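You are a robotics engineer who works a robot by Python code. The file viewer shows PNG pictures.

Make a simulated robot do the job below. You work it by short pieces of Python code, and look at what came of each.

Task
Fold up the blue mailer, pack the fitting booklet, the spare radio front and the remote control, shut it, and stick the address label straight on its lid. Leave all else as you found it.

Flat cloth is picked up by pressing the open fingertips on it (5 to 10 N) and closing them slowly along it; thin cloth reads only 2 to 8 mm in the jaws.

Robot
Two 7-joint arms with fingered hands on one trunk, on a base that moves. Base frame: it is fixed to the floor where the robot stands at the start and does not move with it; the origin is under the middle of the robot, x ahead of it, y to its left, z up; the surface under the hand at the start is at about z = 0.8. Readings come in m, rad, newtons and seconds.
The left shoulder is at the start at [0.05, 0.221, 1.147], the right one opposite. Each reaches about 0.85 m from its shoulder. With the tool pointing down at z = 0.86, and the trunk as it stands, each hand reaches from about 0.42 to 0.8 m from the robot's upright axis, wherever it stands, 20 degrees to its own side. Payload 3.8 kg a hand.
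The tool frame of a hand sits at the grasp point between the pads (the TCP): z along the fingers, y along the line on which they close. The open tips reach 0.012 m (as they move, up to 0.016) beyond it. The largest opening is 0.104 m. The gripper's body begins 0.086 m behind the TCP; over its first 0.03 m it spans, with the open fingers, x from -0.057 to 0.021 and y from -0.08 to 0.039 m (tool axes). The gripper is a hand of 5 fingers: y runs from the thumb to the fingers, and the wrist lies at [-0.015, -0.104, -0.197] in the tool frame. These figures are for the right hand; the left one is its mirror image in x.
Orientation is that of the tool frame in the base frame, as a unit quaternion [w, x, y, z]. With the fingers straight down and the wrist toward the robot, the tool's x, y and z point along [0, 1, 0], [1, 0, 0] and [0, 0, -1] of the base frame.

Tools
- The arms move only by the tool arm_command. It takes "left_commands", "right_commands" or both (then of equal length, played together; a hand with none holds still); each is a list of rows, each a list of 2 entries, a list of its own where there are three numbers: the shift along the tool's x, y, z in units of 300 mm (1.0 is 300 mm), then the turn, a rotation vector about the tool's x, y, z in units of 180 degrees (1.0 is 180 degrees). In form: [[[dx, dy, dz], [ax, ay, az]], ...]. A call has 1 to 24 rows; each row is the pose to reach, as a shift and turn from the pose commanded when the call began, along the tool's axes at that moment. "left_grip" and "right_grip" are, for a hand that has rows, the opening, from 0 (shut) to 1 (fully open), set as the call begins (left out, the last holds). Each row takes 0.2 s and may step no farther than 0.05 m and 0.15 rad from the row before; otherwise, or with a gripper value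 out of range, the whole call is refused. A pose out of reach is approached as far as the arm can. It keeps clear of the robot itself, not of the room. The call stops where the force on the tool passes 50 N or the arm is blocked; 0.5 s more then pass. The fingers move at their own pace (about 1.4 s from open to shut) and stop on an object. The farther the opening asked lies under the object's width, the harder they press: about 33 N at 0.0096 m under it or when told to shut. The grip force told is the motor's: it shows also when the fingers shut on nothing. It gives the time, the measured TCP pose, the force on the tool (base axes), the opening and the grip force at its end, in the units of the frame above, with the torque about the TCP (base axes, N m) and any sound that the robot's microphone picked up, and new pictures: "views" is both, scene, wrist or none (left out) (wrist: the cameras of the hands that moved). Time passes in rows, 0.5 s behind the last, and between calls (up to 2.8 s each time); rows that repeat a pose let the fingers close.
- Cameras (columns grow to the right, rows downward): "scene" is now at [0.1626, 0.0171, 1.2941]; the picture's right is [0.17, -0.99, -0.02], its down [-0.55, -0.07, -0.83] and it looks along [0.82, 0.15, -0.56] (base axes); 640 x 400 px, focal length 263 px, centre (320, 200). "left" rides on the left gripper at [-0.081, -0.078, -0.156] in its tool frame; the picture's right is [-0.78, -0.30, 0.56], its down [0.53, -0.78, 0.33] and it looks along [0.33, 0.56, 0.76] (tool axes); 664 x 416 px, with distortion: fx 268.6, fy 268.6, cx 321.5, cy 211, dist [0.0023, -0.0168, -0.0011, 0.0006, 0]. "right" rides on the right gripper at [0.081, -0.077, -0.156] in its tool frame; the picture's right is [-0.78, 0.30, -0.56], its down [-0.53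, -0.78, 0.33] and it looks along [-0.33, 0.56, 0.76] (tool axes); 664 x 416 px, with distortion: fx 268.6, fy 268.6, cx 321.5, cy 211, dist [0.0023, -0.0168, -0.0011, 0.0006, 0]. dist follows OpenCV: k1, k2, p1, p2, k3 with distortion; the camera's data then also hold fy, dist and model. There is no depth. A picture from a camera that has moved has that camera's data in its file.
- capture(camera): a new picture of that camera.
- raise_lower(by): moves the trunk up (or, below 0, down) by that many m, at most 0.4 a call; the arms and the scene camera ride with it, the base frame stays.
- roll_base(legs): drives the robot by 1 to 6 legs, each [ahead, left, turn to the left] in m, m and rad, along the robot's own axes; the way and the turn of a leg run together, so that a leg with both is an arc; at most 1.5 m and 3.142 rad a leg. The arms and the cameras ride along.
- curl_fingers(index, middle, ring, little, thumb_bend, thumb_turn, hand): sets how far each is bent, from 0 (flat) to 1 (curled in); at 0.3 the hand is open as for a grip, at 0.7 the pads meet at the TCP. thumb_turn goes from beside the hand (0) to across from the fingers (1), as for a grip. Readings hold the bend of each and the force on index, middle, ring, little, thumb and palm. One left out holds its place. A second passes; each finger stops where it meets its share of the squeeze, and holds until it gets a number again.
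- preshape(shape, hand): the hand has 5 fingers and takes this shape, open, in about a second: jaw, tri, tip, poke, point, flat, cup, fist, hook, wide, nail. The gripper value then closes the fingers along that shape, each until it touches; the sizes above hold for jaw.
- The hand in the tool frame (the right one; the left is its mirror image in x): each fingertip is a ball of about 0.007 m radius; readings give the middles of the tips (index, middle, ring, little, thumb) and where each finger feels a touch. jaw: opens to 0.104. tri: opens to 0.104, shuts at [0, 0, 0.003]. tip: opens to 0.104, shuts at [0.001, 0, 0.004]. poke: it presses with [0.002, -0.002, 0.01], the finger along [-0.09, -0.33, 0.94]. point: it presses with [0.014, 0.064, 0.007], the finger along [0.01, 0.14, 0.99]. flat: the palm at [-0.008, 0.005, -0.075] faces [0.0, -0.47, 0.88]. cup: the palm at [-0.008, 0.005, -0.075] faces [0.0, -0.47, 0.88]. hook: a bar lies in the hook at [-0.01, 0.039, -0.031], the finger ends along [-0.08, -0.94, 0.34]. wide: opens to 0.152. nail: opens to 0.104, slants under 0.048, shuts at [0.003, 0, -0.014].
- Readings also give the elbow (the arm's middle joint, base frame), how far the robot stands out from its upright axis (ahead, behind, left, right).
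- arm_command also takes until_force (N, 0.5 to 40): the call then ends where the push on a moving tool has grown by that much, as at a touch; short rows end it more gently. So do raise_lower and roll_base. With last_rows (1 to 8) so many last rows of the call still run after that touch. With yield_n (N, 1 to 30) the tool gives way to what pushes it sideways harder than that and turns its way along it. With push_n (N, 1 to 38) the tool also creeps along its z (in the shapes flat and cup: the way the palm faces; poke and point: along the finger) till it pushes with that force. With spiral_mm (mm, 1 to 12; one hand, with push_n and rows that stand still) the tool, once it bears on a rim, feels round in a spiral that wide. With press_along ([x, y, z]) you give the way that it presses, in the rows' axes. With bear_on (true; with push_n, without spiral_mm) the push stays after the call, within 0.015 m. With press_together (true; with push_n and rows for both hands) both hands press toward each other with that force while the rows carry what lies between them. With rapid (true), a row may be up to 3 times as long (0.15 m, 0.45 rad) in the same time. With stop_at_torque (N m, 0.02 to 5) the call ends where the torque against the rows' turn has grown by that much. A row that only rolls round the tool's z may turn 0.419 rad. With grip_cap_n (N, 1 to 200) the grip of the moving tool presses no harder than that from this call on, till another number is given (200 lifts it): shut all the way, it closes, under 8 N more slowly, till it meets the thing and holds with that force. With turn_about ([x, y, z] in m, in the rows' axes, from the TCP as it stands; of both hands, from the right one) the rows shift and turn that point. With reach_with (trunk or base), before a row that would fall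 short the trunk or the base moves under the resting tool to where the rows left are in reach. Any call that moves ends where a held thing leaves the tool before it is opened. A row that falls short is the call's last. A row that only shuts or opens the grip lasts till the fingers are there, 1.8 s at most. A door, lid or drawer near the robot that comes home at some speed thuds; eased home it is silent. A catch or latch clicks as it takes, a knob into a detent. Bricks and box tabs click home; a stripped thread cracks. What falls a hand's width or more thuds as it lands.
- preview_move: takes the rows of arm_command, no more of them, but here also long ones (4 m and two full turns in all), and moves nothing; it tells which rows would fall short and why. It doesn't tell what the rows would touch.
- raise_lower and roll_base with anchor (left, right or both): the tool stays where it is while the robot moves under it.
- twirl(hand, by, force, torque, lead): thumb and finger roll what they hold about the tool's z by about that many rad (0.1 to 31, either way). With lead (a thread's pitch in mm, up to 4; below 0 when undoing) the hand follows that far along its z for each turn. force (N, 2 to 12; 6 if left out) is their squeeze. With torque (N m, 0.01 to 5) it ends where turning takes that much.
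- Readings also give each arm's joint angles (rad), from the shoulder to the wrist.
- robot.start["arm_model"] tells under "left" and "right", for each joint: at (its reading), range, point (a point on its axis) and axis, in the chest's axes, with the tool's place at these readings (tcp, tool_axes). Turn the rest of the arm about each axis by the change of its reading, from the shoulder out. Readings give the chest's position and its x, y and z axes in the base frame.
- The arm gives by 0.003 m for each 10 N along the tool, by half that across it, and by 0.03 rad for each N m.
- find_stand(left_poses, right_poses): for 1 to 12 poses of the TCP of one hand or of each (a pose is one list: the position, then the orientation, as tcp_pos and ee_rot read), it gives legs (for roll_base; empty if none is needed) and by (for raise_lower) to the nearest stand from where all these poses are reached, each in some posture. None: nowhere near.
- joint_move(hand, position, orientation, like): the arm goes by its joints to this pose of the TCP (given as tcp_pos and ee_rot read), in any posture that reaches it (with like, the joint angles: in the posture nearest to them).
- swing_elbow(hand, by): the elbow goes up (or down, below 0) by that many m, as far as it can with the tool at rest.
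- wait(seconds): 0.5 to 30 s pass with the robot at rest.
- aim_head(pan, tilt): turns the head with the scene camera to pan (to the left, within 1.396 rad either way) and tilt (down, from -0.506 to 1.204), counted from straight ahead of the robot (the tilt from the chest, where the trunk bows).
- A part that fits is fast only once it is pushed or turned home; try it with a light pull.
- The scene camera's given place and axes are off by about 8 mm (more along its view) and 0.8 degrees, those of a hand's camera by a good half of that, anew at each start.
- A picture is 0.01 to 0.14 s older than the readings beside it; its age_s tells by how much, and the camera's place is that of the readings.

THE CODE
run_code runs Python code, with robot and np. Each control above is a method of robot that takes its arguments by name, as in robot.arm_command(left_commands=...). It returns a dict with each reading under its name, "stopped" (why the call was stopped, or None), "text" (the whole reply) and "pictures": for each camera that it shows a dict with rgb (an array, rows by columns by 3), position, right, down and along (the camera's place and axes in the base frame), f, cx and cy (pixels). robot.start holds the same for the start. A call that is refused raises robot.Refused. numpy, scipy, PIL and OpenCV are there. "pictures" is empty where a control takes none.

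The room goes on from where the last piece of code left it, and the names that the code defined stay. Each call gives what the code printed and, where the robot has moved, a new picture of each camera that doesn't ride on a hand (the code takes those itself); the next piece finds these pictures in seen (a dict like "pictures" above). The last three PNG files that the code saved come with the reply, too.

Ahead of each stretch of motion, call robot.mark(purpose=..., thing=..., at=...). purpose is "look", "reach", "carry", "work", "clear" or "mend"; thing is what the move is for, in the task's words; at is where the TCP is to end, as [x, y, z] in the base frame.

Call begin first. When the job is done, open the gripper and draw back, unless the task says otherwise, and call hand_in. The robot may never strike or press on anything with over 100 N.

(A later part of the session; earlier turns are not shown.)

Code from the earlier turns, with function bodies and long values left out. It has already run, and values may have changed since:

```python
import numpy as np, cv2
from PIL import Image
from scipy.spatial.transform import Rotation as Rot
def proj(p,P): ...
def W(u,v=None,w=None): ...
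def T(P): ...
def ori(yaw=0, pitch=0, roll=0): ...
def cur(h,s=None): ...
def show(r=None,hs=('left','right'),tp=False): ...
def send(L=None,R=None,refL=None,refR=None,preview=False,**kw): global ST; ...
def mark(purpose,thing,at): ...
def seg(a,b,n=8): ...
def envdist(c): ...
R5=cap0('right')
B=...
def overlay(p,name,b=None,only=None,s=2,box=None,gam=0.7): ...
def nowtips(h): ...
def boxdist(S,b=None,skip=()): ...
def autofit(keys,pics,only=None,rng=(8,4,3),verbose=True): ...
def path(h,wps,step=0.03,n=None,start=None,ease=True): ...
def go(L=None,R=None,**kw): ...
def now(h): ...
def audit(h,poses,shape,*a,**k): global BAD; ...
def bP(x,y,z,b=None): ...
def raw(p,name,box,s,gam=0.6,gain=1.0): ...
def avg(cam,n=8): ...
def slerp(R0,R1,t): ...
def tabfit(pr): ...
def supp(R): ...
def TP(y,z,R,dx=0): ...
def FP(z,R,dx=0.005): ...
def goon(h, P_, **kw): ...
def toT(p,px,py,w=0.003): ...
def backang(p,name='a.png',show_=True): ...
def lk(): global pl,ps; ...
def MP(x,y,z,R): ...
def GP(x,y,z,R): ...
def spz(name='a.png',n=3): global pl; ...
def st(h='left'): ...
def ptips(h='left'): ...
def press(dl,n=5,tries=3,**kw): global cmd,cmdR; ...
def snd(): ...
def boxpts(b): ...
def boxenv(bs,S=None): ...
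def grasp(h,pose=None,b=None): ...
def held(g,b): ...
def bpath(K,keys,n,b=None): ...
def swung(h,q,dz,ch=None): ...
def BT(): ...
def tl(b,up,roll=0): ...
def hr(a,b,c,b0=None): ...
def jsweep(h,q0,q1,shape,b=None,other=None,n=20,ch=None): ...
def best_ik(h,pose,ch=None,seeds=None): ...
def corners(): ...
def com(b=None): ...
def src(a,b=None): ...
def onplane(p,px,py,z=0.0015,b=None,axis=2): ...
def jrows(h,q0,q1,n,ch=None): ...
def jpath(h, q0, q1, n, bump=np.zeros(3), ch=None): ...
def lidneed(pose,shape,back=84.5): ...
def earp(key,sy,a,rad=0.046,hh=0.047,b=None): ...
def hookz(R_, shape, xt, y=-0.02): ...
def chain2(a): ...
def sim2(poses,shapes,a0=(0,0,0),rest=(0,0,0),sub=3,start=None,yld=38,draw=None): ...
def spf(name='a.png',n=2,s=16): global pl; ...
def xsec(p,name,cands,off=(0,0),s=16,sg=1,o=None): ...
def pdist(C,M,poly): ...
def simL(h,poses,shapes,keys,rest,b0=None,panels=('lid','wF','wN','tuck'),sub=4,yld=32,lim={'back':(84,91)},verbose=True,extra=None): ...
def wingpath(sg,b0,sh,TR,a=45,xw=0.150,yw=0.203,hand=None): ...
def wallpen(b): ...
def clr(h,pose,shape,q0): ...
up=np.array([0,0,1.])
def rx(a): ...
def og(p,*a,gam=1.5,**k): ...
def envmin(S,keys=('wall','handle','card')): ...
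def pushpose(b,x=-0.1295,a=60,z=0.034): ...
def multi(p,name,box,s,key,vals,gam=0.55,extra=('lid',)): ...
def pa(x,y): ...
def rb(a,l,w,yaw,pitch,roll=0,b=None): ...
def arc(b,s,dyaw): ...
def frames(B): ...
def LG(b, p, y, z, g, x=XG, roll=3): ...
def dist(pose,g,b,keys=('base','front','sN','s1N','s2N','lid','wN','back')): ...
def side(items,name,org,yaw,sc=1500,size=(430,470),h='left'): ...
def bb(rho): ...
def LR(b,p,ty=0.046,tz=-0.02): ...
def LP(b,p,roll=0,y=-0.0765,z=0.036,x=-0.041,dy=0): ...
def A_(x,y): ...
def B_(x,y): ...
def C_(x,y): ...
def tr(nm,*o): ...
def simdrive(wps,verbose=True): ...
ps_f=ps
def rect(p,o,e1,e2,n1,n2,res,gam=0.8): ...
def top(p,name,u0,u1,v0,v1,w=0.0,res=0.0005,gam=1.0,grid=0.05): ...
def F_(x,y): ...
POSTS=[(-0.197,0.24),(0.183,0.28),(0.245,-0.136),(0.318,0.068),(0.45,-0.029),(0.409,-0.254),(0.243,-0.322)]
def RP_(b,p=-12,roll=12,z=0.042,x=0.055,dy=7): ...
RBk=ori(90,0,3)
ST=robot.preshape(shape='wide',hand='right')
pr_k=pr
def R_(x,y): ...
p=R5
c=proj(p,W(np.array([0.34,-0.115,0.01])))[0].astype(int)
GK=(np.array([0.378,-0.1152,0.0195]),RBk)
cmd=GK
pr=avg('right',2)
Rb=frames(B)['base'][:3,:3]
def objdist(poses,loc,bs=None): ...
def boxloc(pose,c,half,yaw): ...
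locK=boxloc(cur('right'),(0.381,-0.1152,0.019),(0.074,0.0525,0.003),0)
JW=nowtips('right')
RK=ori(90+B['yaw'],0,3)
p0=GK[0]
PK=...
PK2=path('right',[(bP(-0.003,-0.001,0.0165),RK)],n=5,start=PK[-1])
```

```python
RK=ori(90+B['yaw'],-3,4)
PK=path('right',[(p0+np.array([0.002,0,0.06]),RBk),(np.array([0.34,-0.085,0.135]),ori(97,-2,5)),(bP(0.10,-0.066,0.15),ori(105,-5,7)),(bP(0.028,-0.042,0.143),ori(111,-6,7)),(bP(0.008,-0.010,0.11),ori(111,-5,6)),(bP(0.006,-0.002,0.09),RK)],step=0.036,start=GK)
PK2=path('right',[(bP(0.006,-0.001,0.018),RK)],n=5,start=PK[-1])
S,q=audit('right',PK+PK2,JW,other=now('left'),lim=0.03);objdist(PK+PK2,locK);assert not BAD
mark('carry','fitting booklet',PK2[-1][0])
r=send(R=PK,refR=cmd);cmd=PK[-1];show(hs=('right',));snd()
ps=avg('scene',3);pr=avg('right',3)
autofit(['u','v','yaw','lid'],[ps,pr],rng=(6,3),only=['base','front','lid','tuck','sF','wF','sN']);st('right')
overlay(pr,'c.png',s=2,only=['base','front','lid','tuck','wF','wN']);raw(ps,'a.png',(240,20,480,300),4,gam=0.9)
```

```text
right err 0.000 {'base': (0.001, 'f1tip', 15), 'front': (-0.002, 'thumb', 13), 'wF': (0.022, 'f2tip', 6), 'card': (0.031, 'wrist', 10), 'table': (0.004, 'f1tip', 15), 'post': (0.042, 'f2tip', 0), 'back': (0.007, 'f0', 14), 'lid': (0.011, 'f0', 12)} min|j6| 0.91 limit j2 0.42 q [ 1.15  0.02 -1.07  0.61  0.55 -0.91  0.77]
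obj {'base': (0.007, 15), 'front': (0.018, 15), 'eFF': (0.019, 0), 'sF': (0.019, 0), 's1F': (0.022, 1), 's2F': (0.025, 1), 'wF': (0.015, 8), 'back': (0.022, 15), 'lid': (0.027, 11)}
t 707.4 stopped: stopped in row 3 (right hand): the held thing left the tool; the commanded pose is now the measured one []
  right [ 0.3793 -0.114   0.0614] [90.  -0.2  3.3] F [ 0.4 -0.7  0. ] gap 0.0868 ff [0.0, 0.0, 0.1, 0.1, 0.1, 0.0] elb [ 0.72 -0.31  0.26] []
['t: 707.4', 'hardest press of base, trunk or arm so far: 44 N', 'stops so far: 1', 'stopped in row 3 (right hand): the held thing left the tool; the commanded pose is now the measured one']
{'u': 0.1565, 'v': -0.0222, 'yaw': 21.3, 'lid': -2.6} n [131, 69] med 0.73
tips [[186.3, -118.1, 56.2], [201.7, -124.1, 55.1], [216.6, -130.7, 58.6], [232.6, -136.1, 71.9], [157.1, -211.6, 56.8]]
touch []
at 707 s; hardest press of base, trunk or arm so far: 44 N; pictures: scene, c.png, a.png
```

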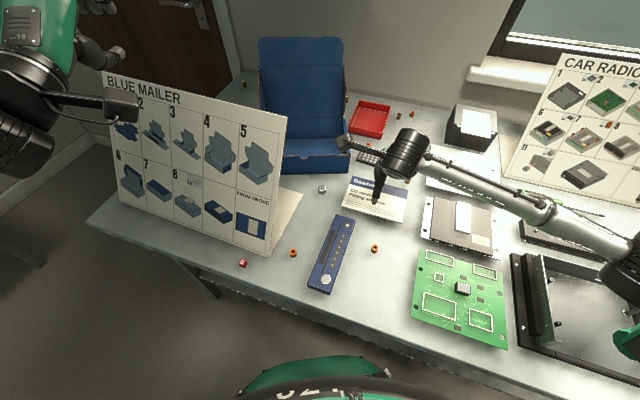

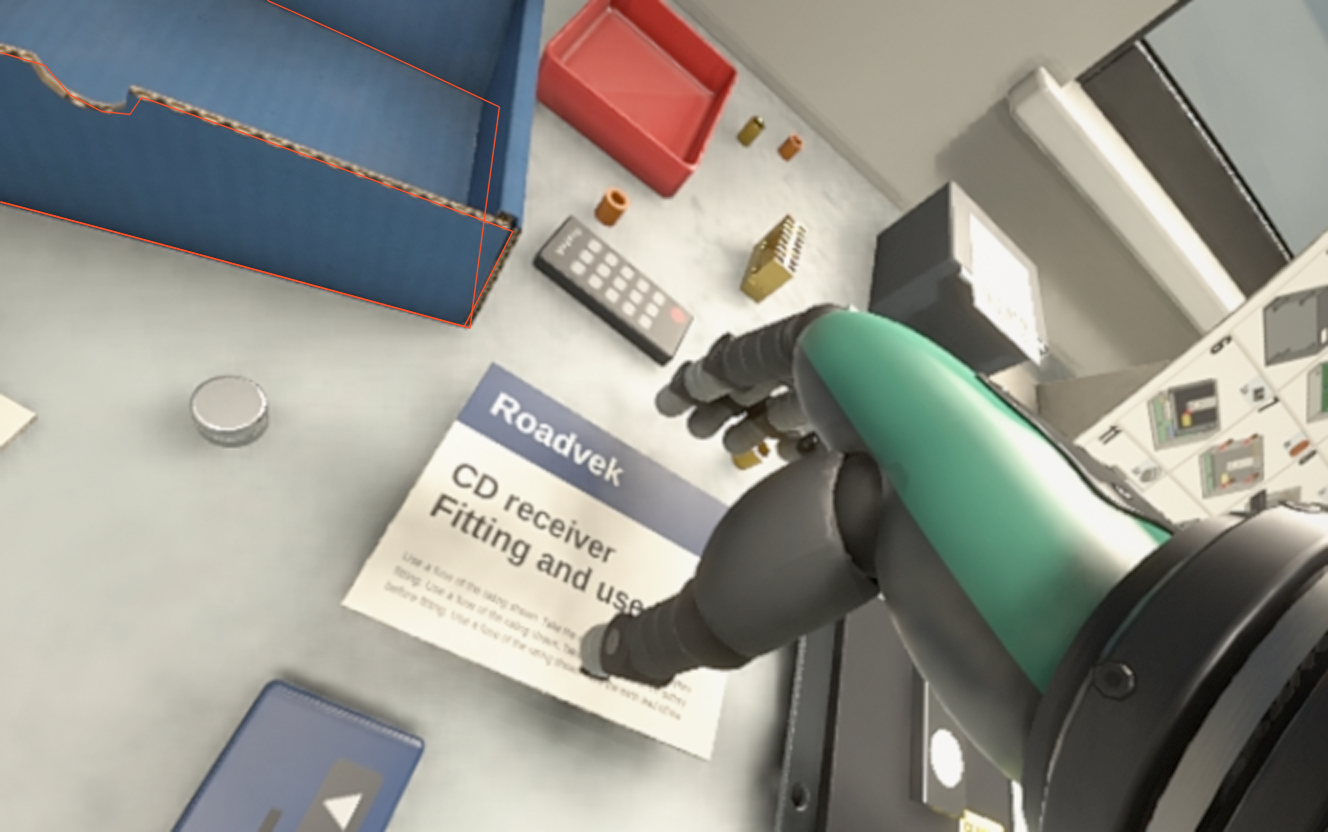

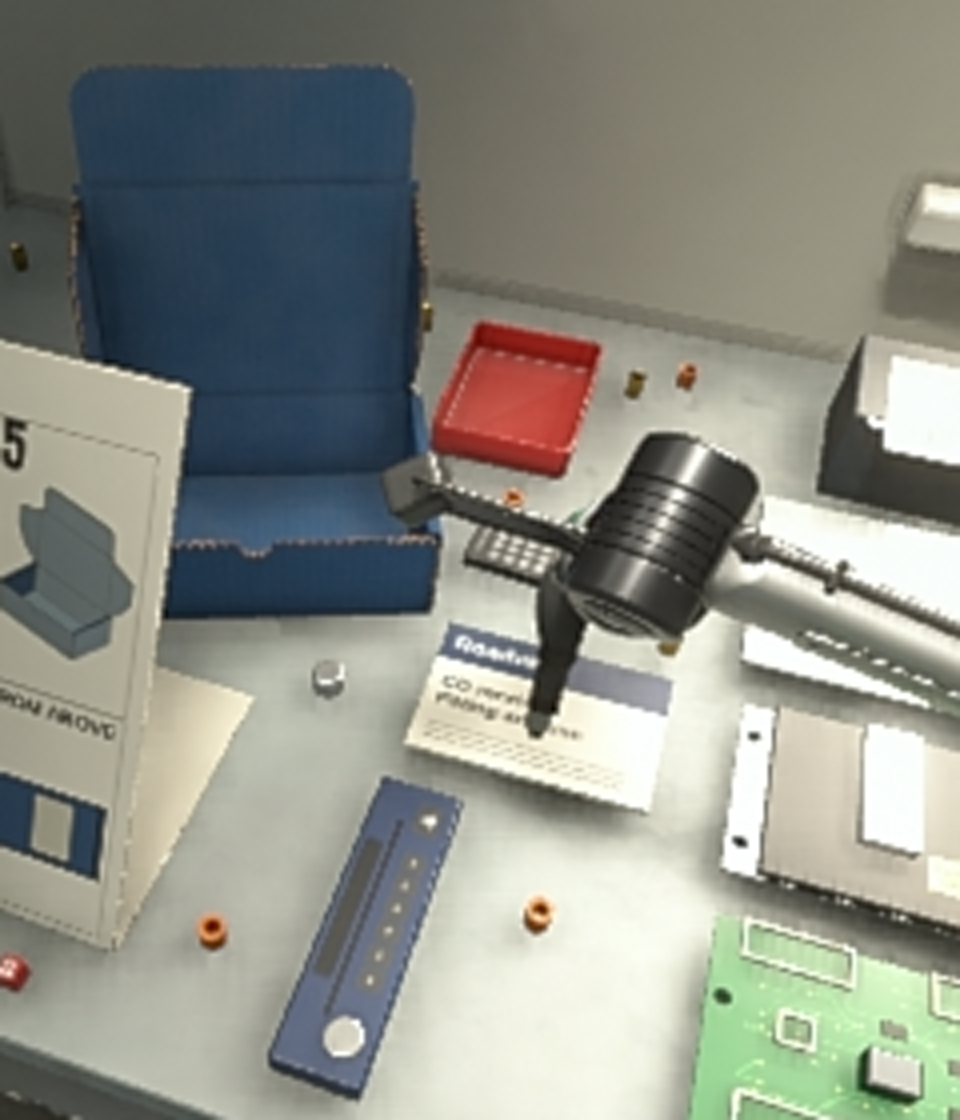

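```python
pr_k=avg('right',4);ps=avg('scene',6)
def S_(x,y): return (ps,240+x/4-0.38,20+y/4-0.38)
tr('RL',R_(494,363),S_(448,623));tr('FL',R_(342,604),S_(405,742));tr('FR',R_(711,759),S_(648,808))
c=np.array([toT(*R_(x,y),0.022)[:2] for x,y in((494,363),(342,604),(711,759))]);print(c.round(4),(c[0]+c[2])/2,np.degrees(np.arctan2(*(c[2]-c[1])[::-1])),np.linalg.norm(c[0]-c[1]),np.linalg.norm(c[2]-c[1]))
raw(pr_k,'c.png',(250,140,440,360),4,gam=0.6)
```

```text
RL [ 0.3094 -0.0756  0.0275] [0.5, 0.1]
FL [ 0.3091 -0.1761  0.0254] [0.4, 0.1]
FR [ 0.4543 -0.1756  0.026 ] [0.9, 0.3]
[[ 0.3098 -0.0719]
 [ 0.309  -0.1758]
 [ 0.4567 -0.1756]] [ 0.38326647 -0.12375273] 0.06748780164441294 0.10387200619314087 0.14774896345410715
at 707 s; hardest press of base, trunk or arm so far: 44 N; pictures: c.png
```

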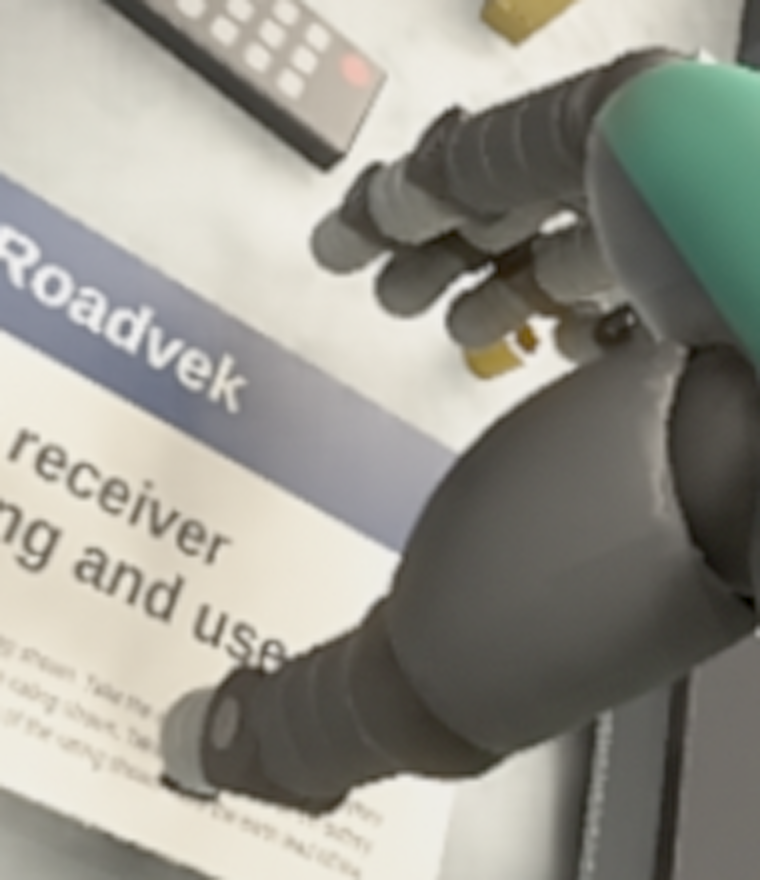

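```python
RBk=ori(90,4,1);GK=(np.array([0.3795,-0.1235,0.0125]),RBk)
p0,R0=cur('right');P_=[(p0+np.array([0,-0.006,-0.004]),slerp(R0,RBk,0.5)),(GK[0]+0.04*up,RBk),(GK[0]+0.03*up,RBk),(GK[0]+0.012*up,RBk),GK]
mark('mend','fitting booklet',GK[0])
r=go(R=P_,right_grip=0.83);show(hs=('right',),tp=True)
r=send(R=[GK]*3,refR=GK,right_grip=0.55,grip_cap_n=12);cmd=GK;show(hs=('right',),tp=True);snd()
p,R=cur('right');print([None if t is None else (p+R@np.array(t)).round(4).tolist() for t in ST['right_touch']])
pr=avg('right',2);raw(pr,'c.png',(150,100,460,416),3,gam=0.8)
```

```text
t 708.9 stopped: None []
  right [ 0.3815 -0.1247  0.0095] [90.   4.1  0.7] F [ 0.9 -0.7  0.2] gap 0.1267 ff [0.0, 0.0, 0.1, 0.0, 0.1, 0.0] elb [ 0.72 -0.32  0.24] []
   tips [[0.3761, -0.0558, 0.0188], [0.3925, -0.0552, 0.0164], [0.4087, -0.055, 0.02], [0.4249, -0.0602, 0.0405], [0.3812, -0.1945, 0.0097]] bend [0.25, 0.24, 0.23, 0.17, 0.0, 1.0]
t 710.2 stopped: None []
  right [ 0.3811 -0.124   0.0131] [90.1  4.   0.7] F [ 1.1 -0.5  2.3] gap 0.0974 ff [9.0, 4.2, 2.2, 0.1, 16.9, 0.0] elb [ 0.72 -0.32  0.24] [('right_mean force', [0.06, -0.69, 1.9]), ('right_touch', [[0.0065, 0.0533, -0.0049], [-0.0111, 0.0533, -0.0002], [-0.0274, 0.0532, -0.0019], None, [0.0018, -0.052, -0.0111]])]
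   tips [[0.375, -0.0652, 0.0148], [0.3919, -0.0675, 0.0134], [0.4081, -0.0666, 0.0168], [0.4246, -0.0727, 0.0331], [0.3806, -0.1838, 0.008]] bend [0.3, 0.32, 0.31, 0.36, 0.34, 0.97]
['t: 710.2', 'hardest press of base, trunk or arm so far: 44 N', 'stops so far: 1']
[[0.3746, -0.0711, 0.0218], [0.3922, -0.0708, 0.0168], [0.4085, -0.071, 0.0183], None, [0.3795, -0.1766, 0.0206]]
at 710 s; hardest press of base, trunk or arm so far: 44 N; pictures: scene, c.png
```

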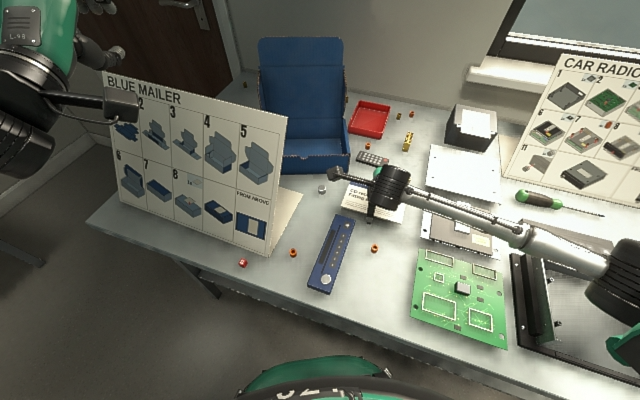

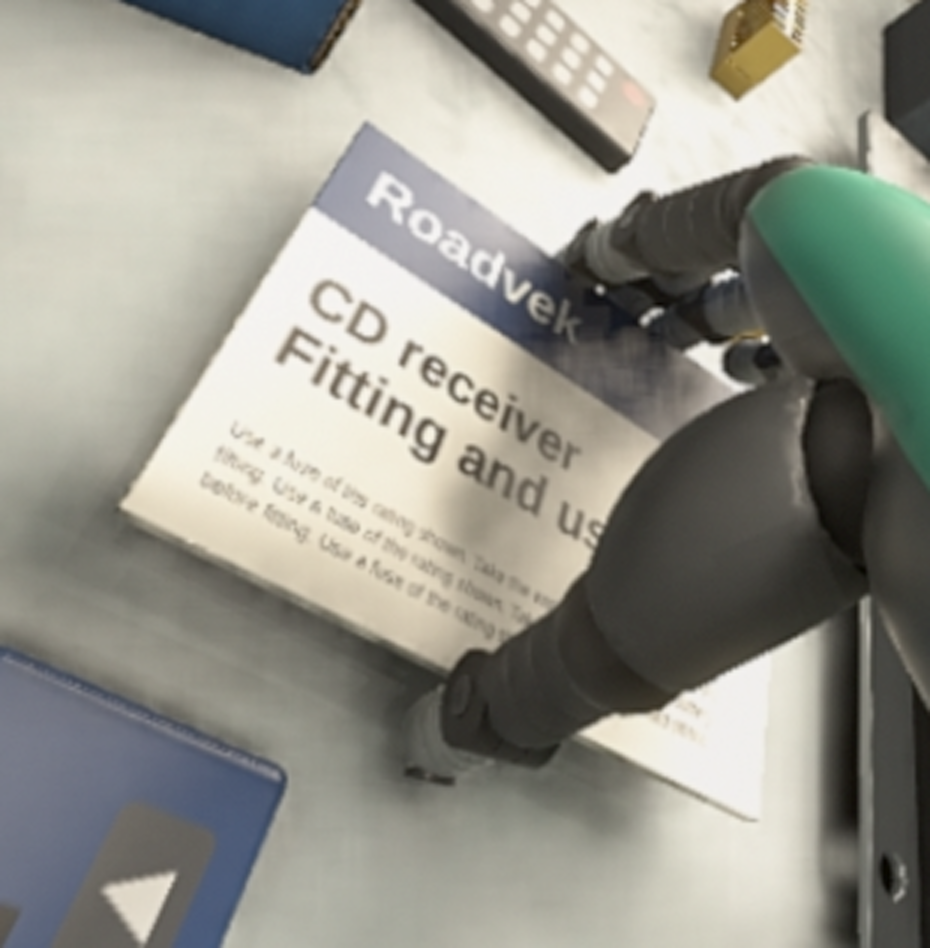

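```python
locK=boxloc(cur('right'),(0.383,-0.1238,0.019),(0.074,0.0525,0.003),0)
P_=[(GK[0]+np.array([0,0,d]),RBk) for d in (0.005,0.014,0.028,0.046,0.066)]
mark('carry','fitting booklet',bP(0.006,-0.001,0.018))
r=send(R=P_,refR=cmd);cmd=P_[-1];show(hs=('right',));snd()
p,R=cur('right');print([None if t is None else np.round(t,4).tolist() for t in ST.get('right_touch',[])])
pr=avg('right',2);raw(pr,'c.png',(150,100,460,416),3,gam=0.8);ps=avg('scene',3);raw(ps,'a.png',(320,120,440,250),7)
```

```text
t 711.6 stopped: stopped in row 5 (right hand): the held thing left the tool; the commanded pose is now the measured one []
  right [ 0.3813 -0.1231  0.0431] [90.   4.1  0.7] F [-0.1 -0.3  0.4] gap 0.0805 ff [0.0, 0.1, 0.0, 0.0, 0.0, 0.1] elb [ 0.72 -0.32  0.24] []
['t: 711.6', 'hardest press of base, trunk or arm so far: 44 N', 'stops so far: 1', 'stopped in row 5 (right hand): the held thing left the tool; the commanded pose is now the measured one']
[]
at 712 s; hardest press of base, trunk or arm so far: 44 N; pictures: scene, c.png, a.png
```

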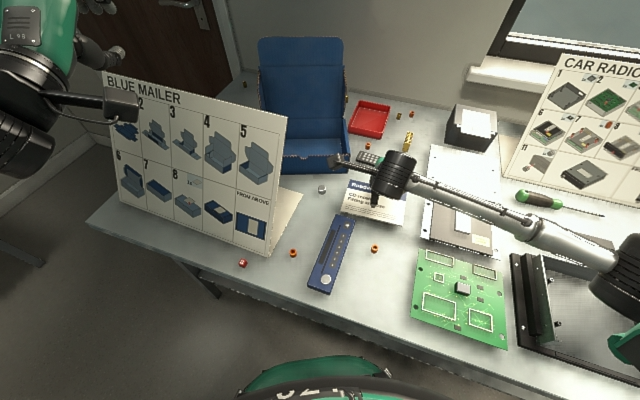

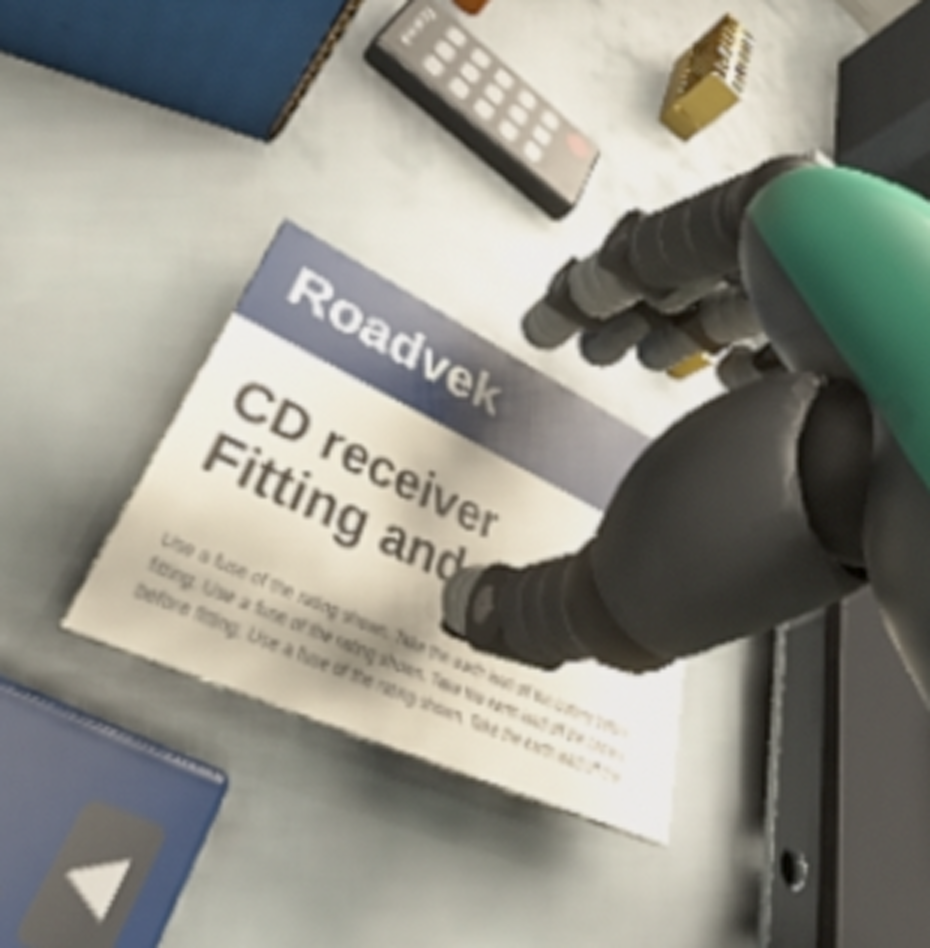

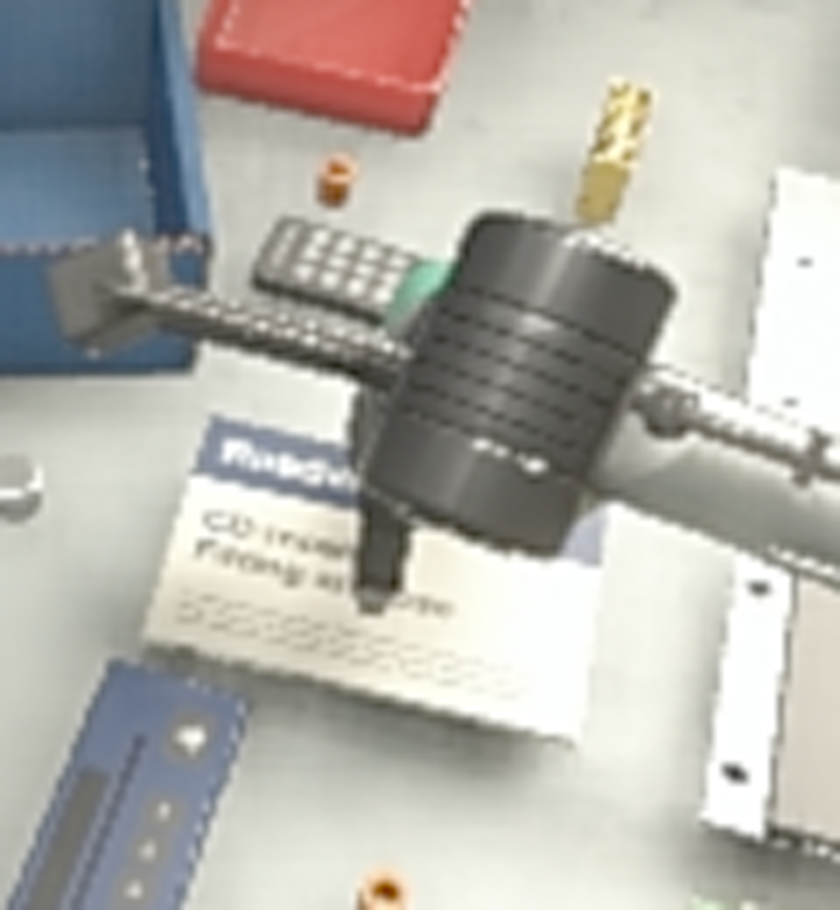

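```python
pr=avg('right',4);p,R=cur('right')
def intool(px,py,x0):
    c=R.T@(T(pr['position'])-p);q=R.T@(toT(pr,px,py,0.0)-p);return (c+(q-c)*(x0-c[0])/(q[0]-c[0])).round(4)
print('wide open IP',intool(312.5,355,0.009),'tip',(-0.0819,-0.0127))
print('grip1 IP',intool(306.5,325,0.009),'tip',(-0.0588,0.0017))
print('grip2 IP',intool(305,330,0.009),'tip',(-0.060,0.001))
print('now IP',intool(150+483/3,100+602/3,0.009),'tip',np.round(ST['right_fingertips'][4],4),ST['right_bend'])
c=np.array([toT(pr,150+x/3-0.33,100+y/3-0.33,0.0215)[:2] for x,y in((287,219),(63,625),(667,843))]);print(c.round(4),(c[0]+c[2])/2,np.degrees(np.arctan2(*(c[2]-c[1])[::-1])),np.linalg.norm(c[0]-c[1]),np.linalg.norm(c[2]-c[1]))
pl=avg('left',4);raw(pl,'b.png',(0,0,664,416),2);raw(pr,'c.png',(250,160,420,330),6,gam=0.5)
print(proj(pl,W(p)))
```

```text
wide open IP [ 0.009  -0.0677 -0.0357] tip (-0.0819, -0.0127)
grip1 IP [ 0.009  -0.0539 -0.0215] tip (-0.0588, 0.0017)
grip2 IP [ 0.009  -0.0565 -0.0216] tip (-0.06, 0.001)
now IP [ 0.009  -0.0402 -0.0179] tip [ 0.0002 -0.0325  0.0052] [0.42, 0.4, 0.34, 0.39, 0.41, 1.0]
[[ 0.3064 -0.0847]
 [ 0.3112 -0.1896]
 [ 0.4592 -0.1824]] [ 0.38280981 -0.13355423] 2.7587329988039957 0.10500580682772682 0.1481847267518847
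[[-10000. -10000.]]
at 712 s; hardest press of base, trunk or arm so far: 44 N; pictures: b.png, c.png
```

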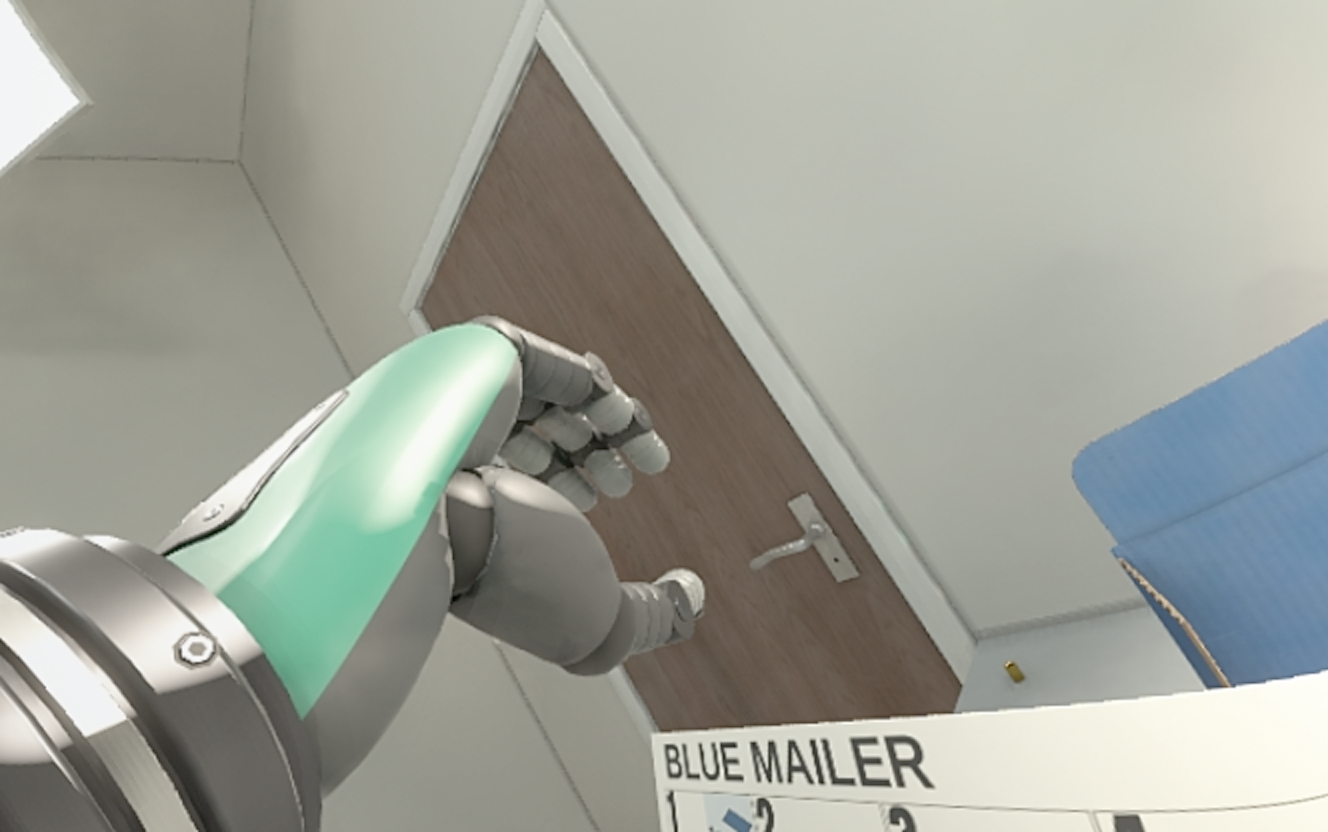

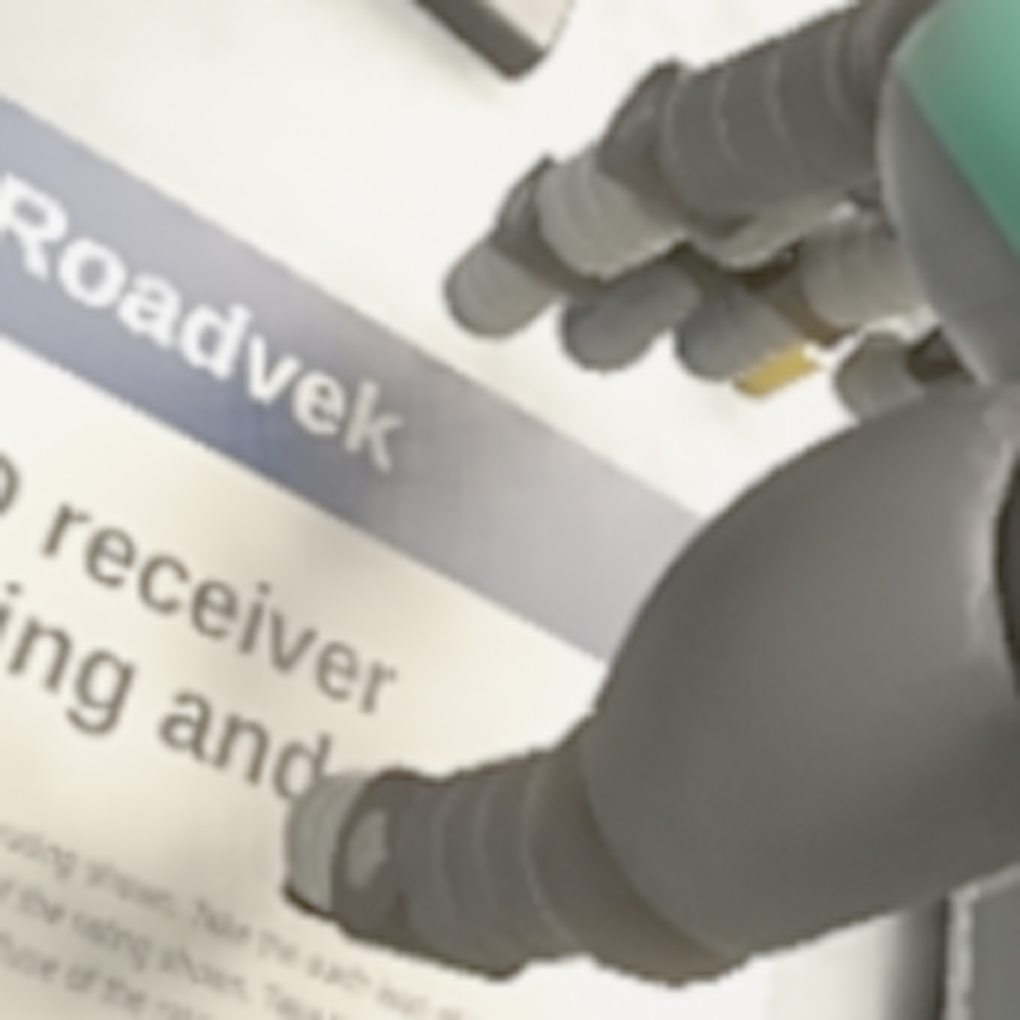

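```python
RBk=ori(92.7,6,1);GK=(np.array([0.380,-0.1335,0.0165]),RBk)
p0,R0=cur('right');P_=[(p0+np.array([0,-0.005,0.002]),slerp(R0,RBk,0.5)),(GK[0]+0.03*up,RBk),(GK[0]+0.022*up,RBk),(GK[0]+0.008*up,RBk),GK,GK]
mark('mend','fitting booklet',GK[0])
r=go(R=P_,right_grip=0.81);show(hs=('right',),tp=True)
r=send(R=[GK]*4,refR=GK,right_grip=0.6,grip_cap_n=5);cmd=GK;show(hs=('right',),tp=True);snd()
def tch(h='right'):
    p,R=cur(h);print('touch',[None if t is None else (p+R@np.array(t)).round(4).tolist() for t in ST.get(h+'_touch',[])],'grip',ST[h+'_gripper_force'])
tch()
```

```text
t 713.1 stopped: None []
  right [ 0.3798 -0.1357  0.0161] [93.   5.9  1.4] F [-0.1  0.1 -0.6] gap 0.1232 ff [0.0, 0.0, 0.1, 0.0, 0.0, 0.1] elb [ 0.73 -0.32  0.23] []
   tips [[0.3708, -0.0685, 0.0262], [0.3872, -0.0673, 0.0247], [0.4034, -0.0667, 0.0289], [0.4198, -0.0704, 0.0473], [0.3838, -0.2044, 0.013]] bend [0.25, 0.25, 0.24, 0.18, 0.0, 0.98]
t 714.4 stopped: None []
  right [ 0.379  -0.134   0.0174] [93.   6.3  1.4] F [-0.1  1.3  1.9] gap 0.0982 ff [4.8, 0.7, 1.3, 0.0, 4.8, 0.0] elb [ 0.73 -0.32  0.23] [('right_mean force', [0.08, 0.2, 0.98]), ('right_touch', [[0.006, 0.0527, 0.0031], [-0.0111, 0.0529, 0.0035], [-0.0277, 0.0525, 0.0024], None, [0.0016, -0.0512, -0.0085]])]
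   tips [[0.3703, -0.0754, 0.0217], [0.3869, -0.0749, 0.0204], [0.4039, -0.0749, 0.0231], [0.4187, -0.0821, 0.0395], [0.382, -0.1923, 0.009]] bend [0.29, 0.3, 0.31, 0.35, 0.34, 0.97]
['t: 714.4', 'hardest press of base, trunk or arm so far: 44 N', 'stops so far: 1']
touch [[0.3703, -0.0817, 0.0202], [0.3873, -0.0805, 0.0194], [0.404, -0.0802, 0.02], None, [0.3801, -0.1858, 0.0203]] grip 4.9
at 714 s; hardest press of base, trunk or arm so far: 44 N; pictures: scene
```

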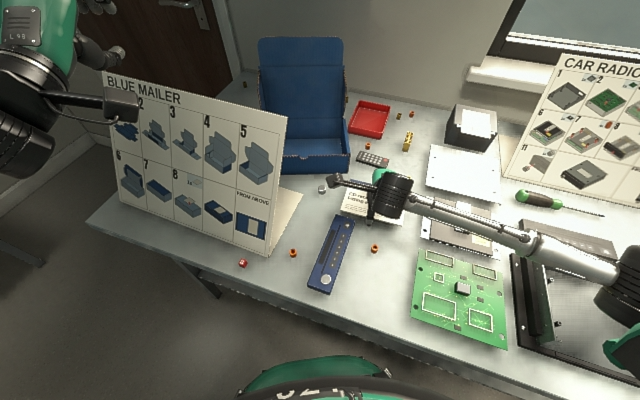

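```python
RBk=ori(92.7,1.5,0);GK=(np.array([0.380,-0.1335,0.0132]),RBk)
r=go(R=[cmd,(0.5*(cmd[0]+GK[0]),slerp(cmd[1],RBk,0.5)),GK],right_grip=0.75,grip_cap_n=40) if False else send(R=[cmd,cmd,GK],refR=cmd,right_grip=0.75)
r=send(R=[GK]*3,refR=GK,right_grip=0.6,grip_cap_n=5);cmd=GK;show(hs=('right',),tp=True);tch();snd()
```

```text
t 717.9 stopped: None []
  right [ 0.3811 -0.1345  0.0153] [92.9  1.9  0.1] F [ 1.1 -0.1  1.2] gap 0.0984 ff [4.7, 0.1, 1.3, 0.1, 5.9, 0.0] elb [ 0.72 -0.33  0.23] [('right_mean force', [0.0, -0.02, 0.71]), ('right_touch', [[0.0077, 0.0506, -0.0065], None, [-0.0279, 0.0505, -0.0005], None, [0.001, -0.0546, -0.0078]])]
   tips [[0.3717, -0.0757, 0.0146], [0.3891, -0.0739, 0.0143], [0.4066, -0.0778, 0.0169], [0.4209, -0.0815, 0.0335], [0.3849, -0.1959, 0.0122]] bend [0.3, 0.3, 0.33, 0.36, 0.35, 0.97]
touch [[0.3708, -0.0846, 0.0235], None, [0.4064, -0.0826, 0.0174], None, [0.3829, -0.1893, 0.0213]] grip 5.2
['t: 717.9', 'hardest press of base, trunk or arm so far: 44 N', 'stops so far: 1']
at 718 s; hardest press of base, trunk or arm so far: 44 N; pictures: scene
```

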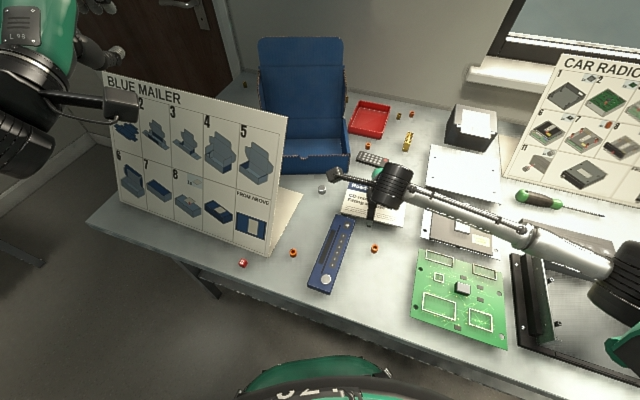

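```python
pr0=avg('right',3);pose0=cur('right')
P_=[(GK[0]+np.array([0,dv,dz]),RBk) for dv,dz in ((0.004,0.001),(0.009,0.002),(0.014,0.004),(0.016,0.006),(0.016,0.006),(0.016,0.006))]
mark('mend','fitting booklet',P_[-1][0])
r=send(R=P_,refR=cmd);cmd=P_[-1];show(hs=('right',),tp=True);tch();snd()
pr=avg('right',3)
a=cv2.resize(pr0['rgb'][110:400,150:440],None,fx=2.3,fy=2.3,interpolation=cv2.INTER_CUBIC);b_=cv2.resize(pr['rgb'][110:400,150:440],None,fx=2.3,fy=2.3,interpolation=cv2.INTER_CUBIC)
Image.fromarray(np.hstack([a,b_])).save('c.png')
```

```text
t 719.2 stopped: None []
  right [ 0.3786 -0.1178  0.019 ] [92.9  1.9  0.1] F [ 0.2  0.1 -0.5] gap 0.0985 ff [4.3, 0.0, 1.1, 0.0, 5.6, 0.0] elb [ 0.72 -0.32  0.24] [('right_mean force', [0.11, -0.44, -0.38]), ('right_touch', [[0.0072, 0.0506, -0.0042], None, [-0.0285, 0.0516, -0.0007], None, [0.0013, -0.0541, -0.0072]])]
   tips [[0.3691, -0.0591, 0.0183], [0.3866, -0.0572, 0.018], [0.4041, -0.0611, 0.0206], [0.4193, -0.0645, 0.0368], [0.3824, -0.1792, 0.0159]] bend [0.3, 0.3, 0.32, 0.36, 0.35, 0.97]
touch [[0.3688, -0.0678, 0.0249], None, [0.4044, -0.0649, 0.0213], None, [0.3801, -0.1721, 0.0244]] grip 5.7
['t: 719.2', 'hardest press of base, trunk or arm so far: 44 N', 'stops so far: 1']
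at 719 s; hardest press of base, trunk or arm so far: 44 N; pictures: scene, c.png
```

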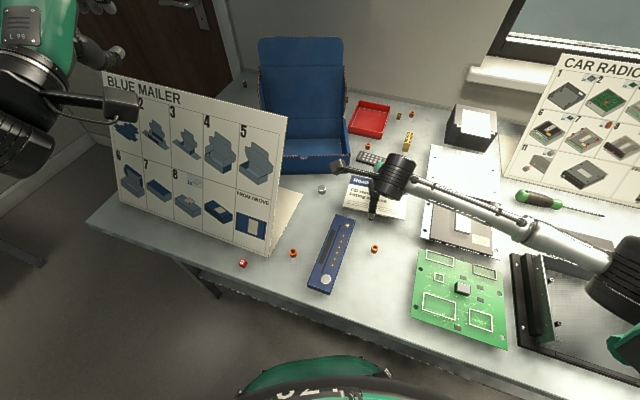

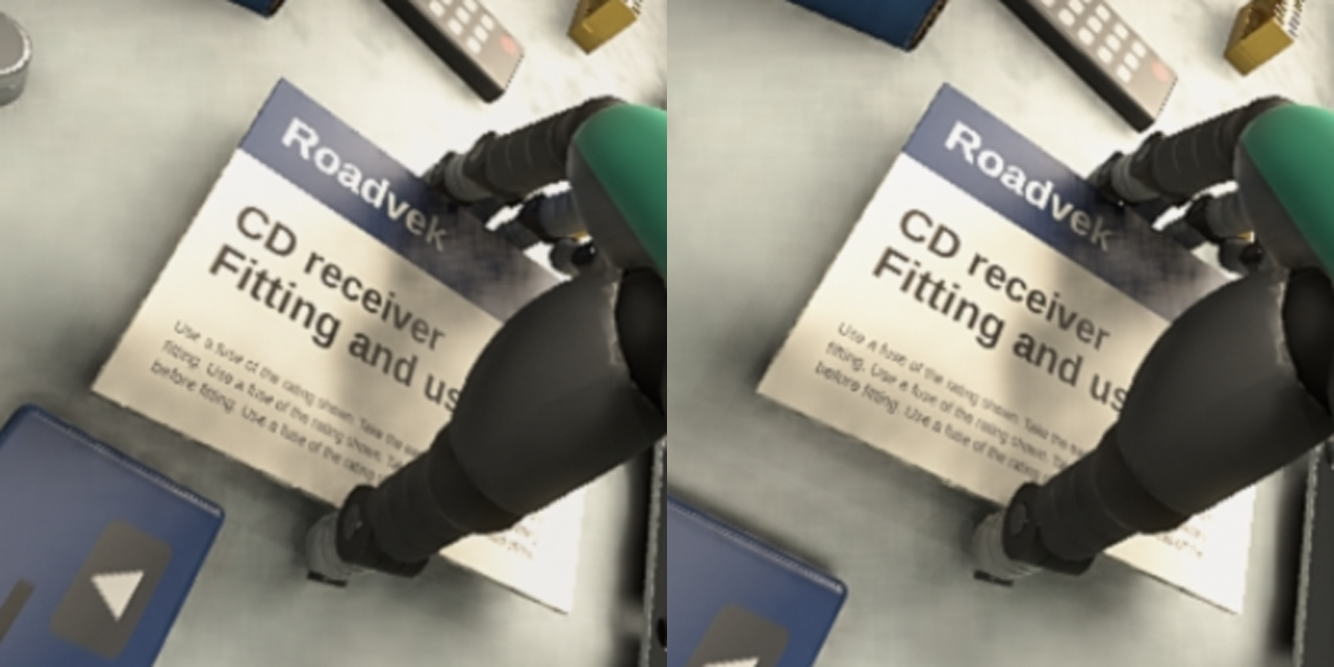

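```python
pr0=pr
P_=[(cmd[0]+dz*up,RBk) for dz in (0.003,0.007,0.012,0.016,0.016)]
r=send(R=P_,refR=cmd);cmd=P_[-1];show(hs=('right',),tp=True);tch();snd()
pr=avg('right',3)
a=cv2.resize(pr0['rgb'][110:400,150:440],None,fx=2.3,fy=2.3,interpolation=cv2.INTER_CUBIC);b_=cv2.resize(pr['rgb'][110:400,150:440],None,fx=2.3,fy=2.3,interpolation=cv2.INTER_CUBIC)
Image.fromarray(np.hstack([a,b_])).save('c.png')
```

```text
t 720.3 stopped: None []
  right [ 0.379  -0.1183  0.0354] [92.9  1.8  0.1] F [-0.9 -0.7 -0.3] gap 0.0985 ff [4.2, 0.0, 1.2, 0.0, 5.7, 0.1] elb [ 0.72 -0.31  0.25] [('right_touch', [[0.0076, 0.0512, -0.0048], None, [-0.0288, 0.0509, -0.0005], None, [0.0004, -0.0545, -0.0073]])]
   tips [[0.3696, -0.0596, 0.0346], [0.387, -0.0578, 0.0343], [0.4045, -0.0617, 0.0369], [0.4198, -0.065, 0.0531], [0.3829, -0.1798, 0.0324]] bend [0.3, 0.3, 0.32, 0.36, 0.35, 0.97]
touch [[0.3688, -0.0678, 0.0418], None, [0.4052, -0.0661, 0.0374], None, [0.3814, -0.173, 0.041]] grip 4.9
['t: 720.3', 'hardest press of base, trunk or arm so far: 44 N', 'stops so far: 1']
at 720 s; hardest press of base, trunk or arm so far: 44 N; pictures: scene, c.png
```

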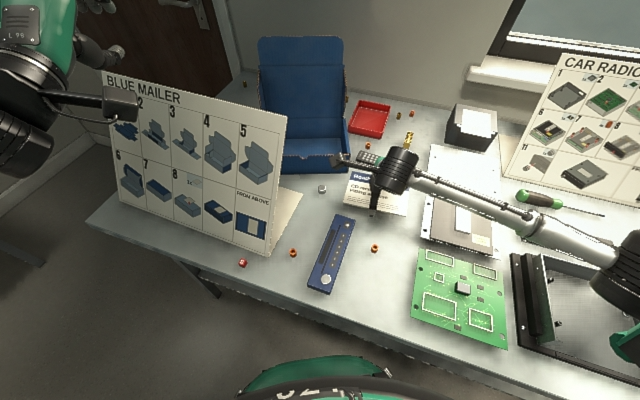

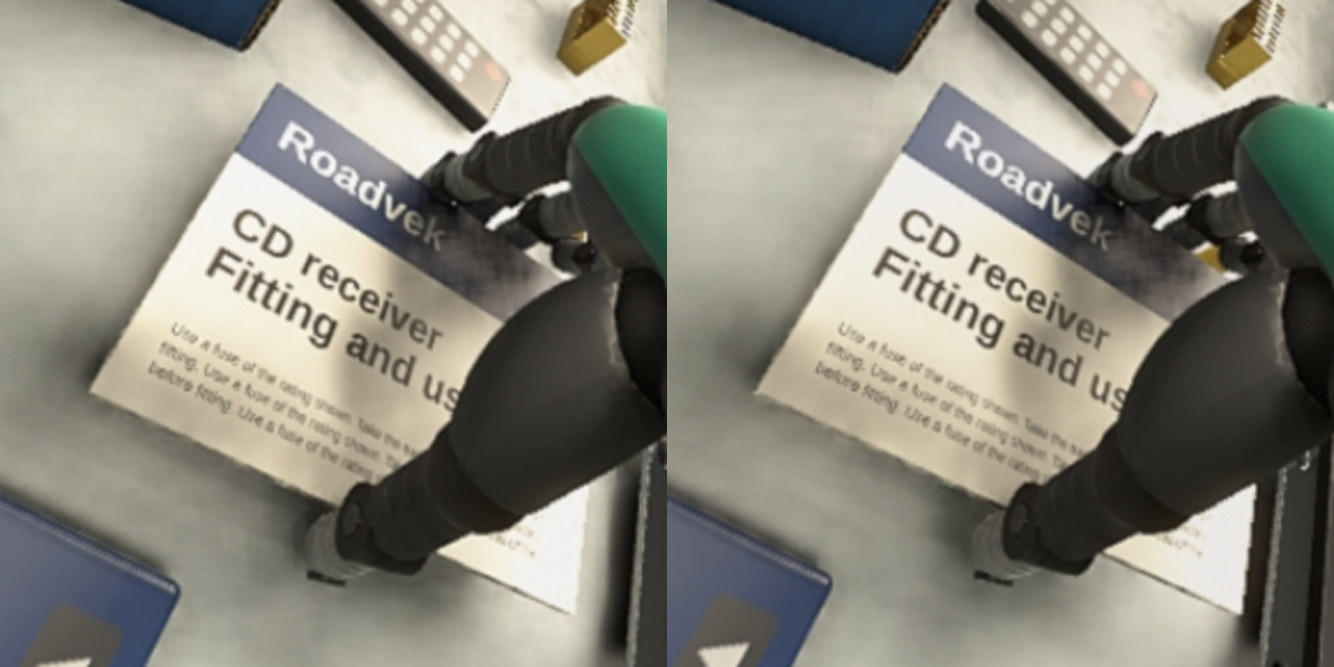

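```python
Rb=frames(B)['base'][:3,:3];bx,by,bz=Rb.T
locK=boxloc(cur('right'),(0.3805,-0.1195,0.039),(0.074,0.0525,0.003),2.8);JW=nowtips('right');p0=cmd[0]
RK=ori(90+B['yaw'],-2,3)
PK=path('right',[(p0+np.array([0.0,0.002,0.045]),RBk),(np.array([0.34,-0.085,0.135]),ori(98,-1,3)),(bP(0.10,-0.066,0.15),ori(105,-4,6)),(bP(0.028,-0.042,0.143),ori(111,-5,6)),(bP(0.008,-0.010,0.11),ori(111,-4,5)),(bP(0.006,-0.002,0.09),RK)],step=0.024,start=cmd)
PK2=path('right',[(bP(0.006,-0.001,0.018),RK)],n=5,start=PK[-1])
S,q=audit('right',PK+PK2,JW,other=now('left'),lim=0.03);objdist(PK+PK2,locK);assert not BAD;print(len(PK))
mark('carry','fitting booklet',PK2[-1][0])
r=send(R=PK,refR=cmd);cmd=PK[-1];show(hs=('right',));snd()
ps=avg('scene',3);pr=avg('right',3)
autofit(['u','v','yaw','lid'],[ps,pr],rng=(6,3),only=['base','front','lid','tuck','sF','wF','sN']);st('right')
overlay(pr,'c.png',s=2,only=['base','front','lid','tuck','wF','wN']);raw(ps,'a.png',(240,20,480,300),4,gam=0.9)
```

```text
right err 0.000 {'base': (0.004, 'f1tip', 20), 'front': (-0.005, 'thumb', 19), 'wF': (0.02, 'f1', 9), 'card': (0.026, 'wrist', 15), 'table': (0.007, 'f1tip', 20), 'back': (0.006, 'f0', 20), 'lid': (0.01, 'f0', 17)} min|j6| 0.92 limit j2 0.43 q [ 1.14  0.03 -1.06  0.65  0.51 -0.92  0.79]
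obj {'base': (0.009, 20), 'front': (0.018, 17), 'eFF': (0.02, 0), 'sF': (0.02, 1), 's1F': (0.023, 1), 's2F': (0.025, 1), 'wF': (0.015, 12), 'back': (0.023, 20), 'lid': (0.027, 17)}
16
t 724.2 stopped: None []
  right [ 0.1625 -0.0245  0.0915] [111.6  -2.1   2.9] F [-0.3 -1.1 -0.8] gap 0.0982 ff [4.4, 0.0, 1.7, 0.0, 6.5, 0.1] elb [ 0.5  -0.28  0.3 ] [('right_touch', [[0.0054, 0.0511, -0.0036], None, [-0.0285, 0.0508, -0.0012], None, [0.0, -0.0536, -0.0063]])]
['t: 724.2', 'hardest press of base, trunk or arm so far: 44 N', 'stops so far: 1']
{'u': 0.1548, 'v': -0.0199, 'yaw': 21.1, 'lid': -1.4} n [117, 68] med 0.63
tips [[-1.6, 51.8, 85.6], [15.9, 52.9, 84.4], [33.3, 48.4, 86.4], [49.2, 45.6, 102.1], [6.7, -68.5, 91.1]]
touch [[-0.2, 44.1, 92.0], None, [33.6, 44.0, 87.9], None, [6.4, -60.4, 98.2]]
at 724 s; hardest press of base, trunk or arm so far: 44 N; pictures: scene, c.png, a.png
```

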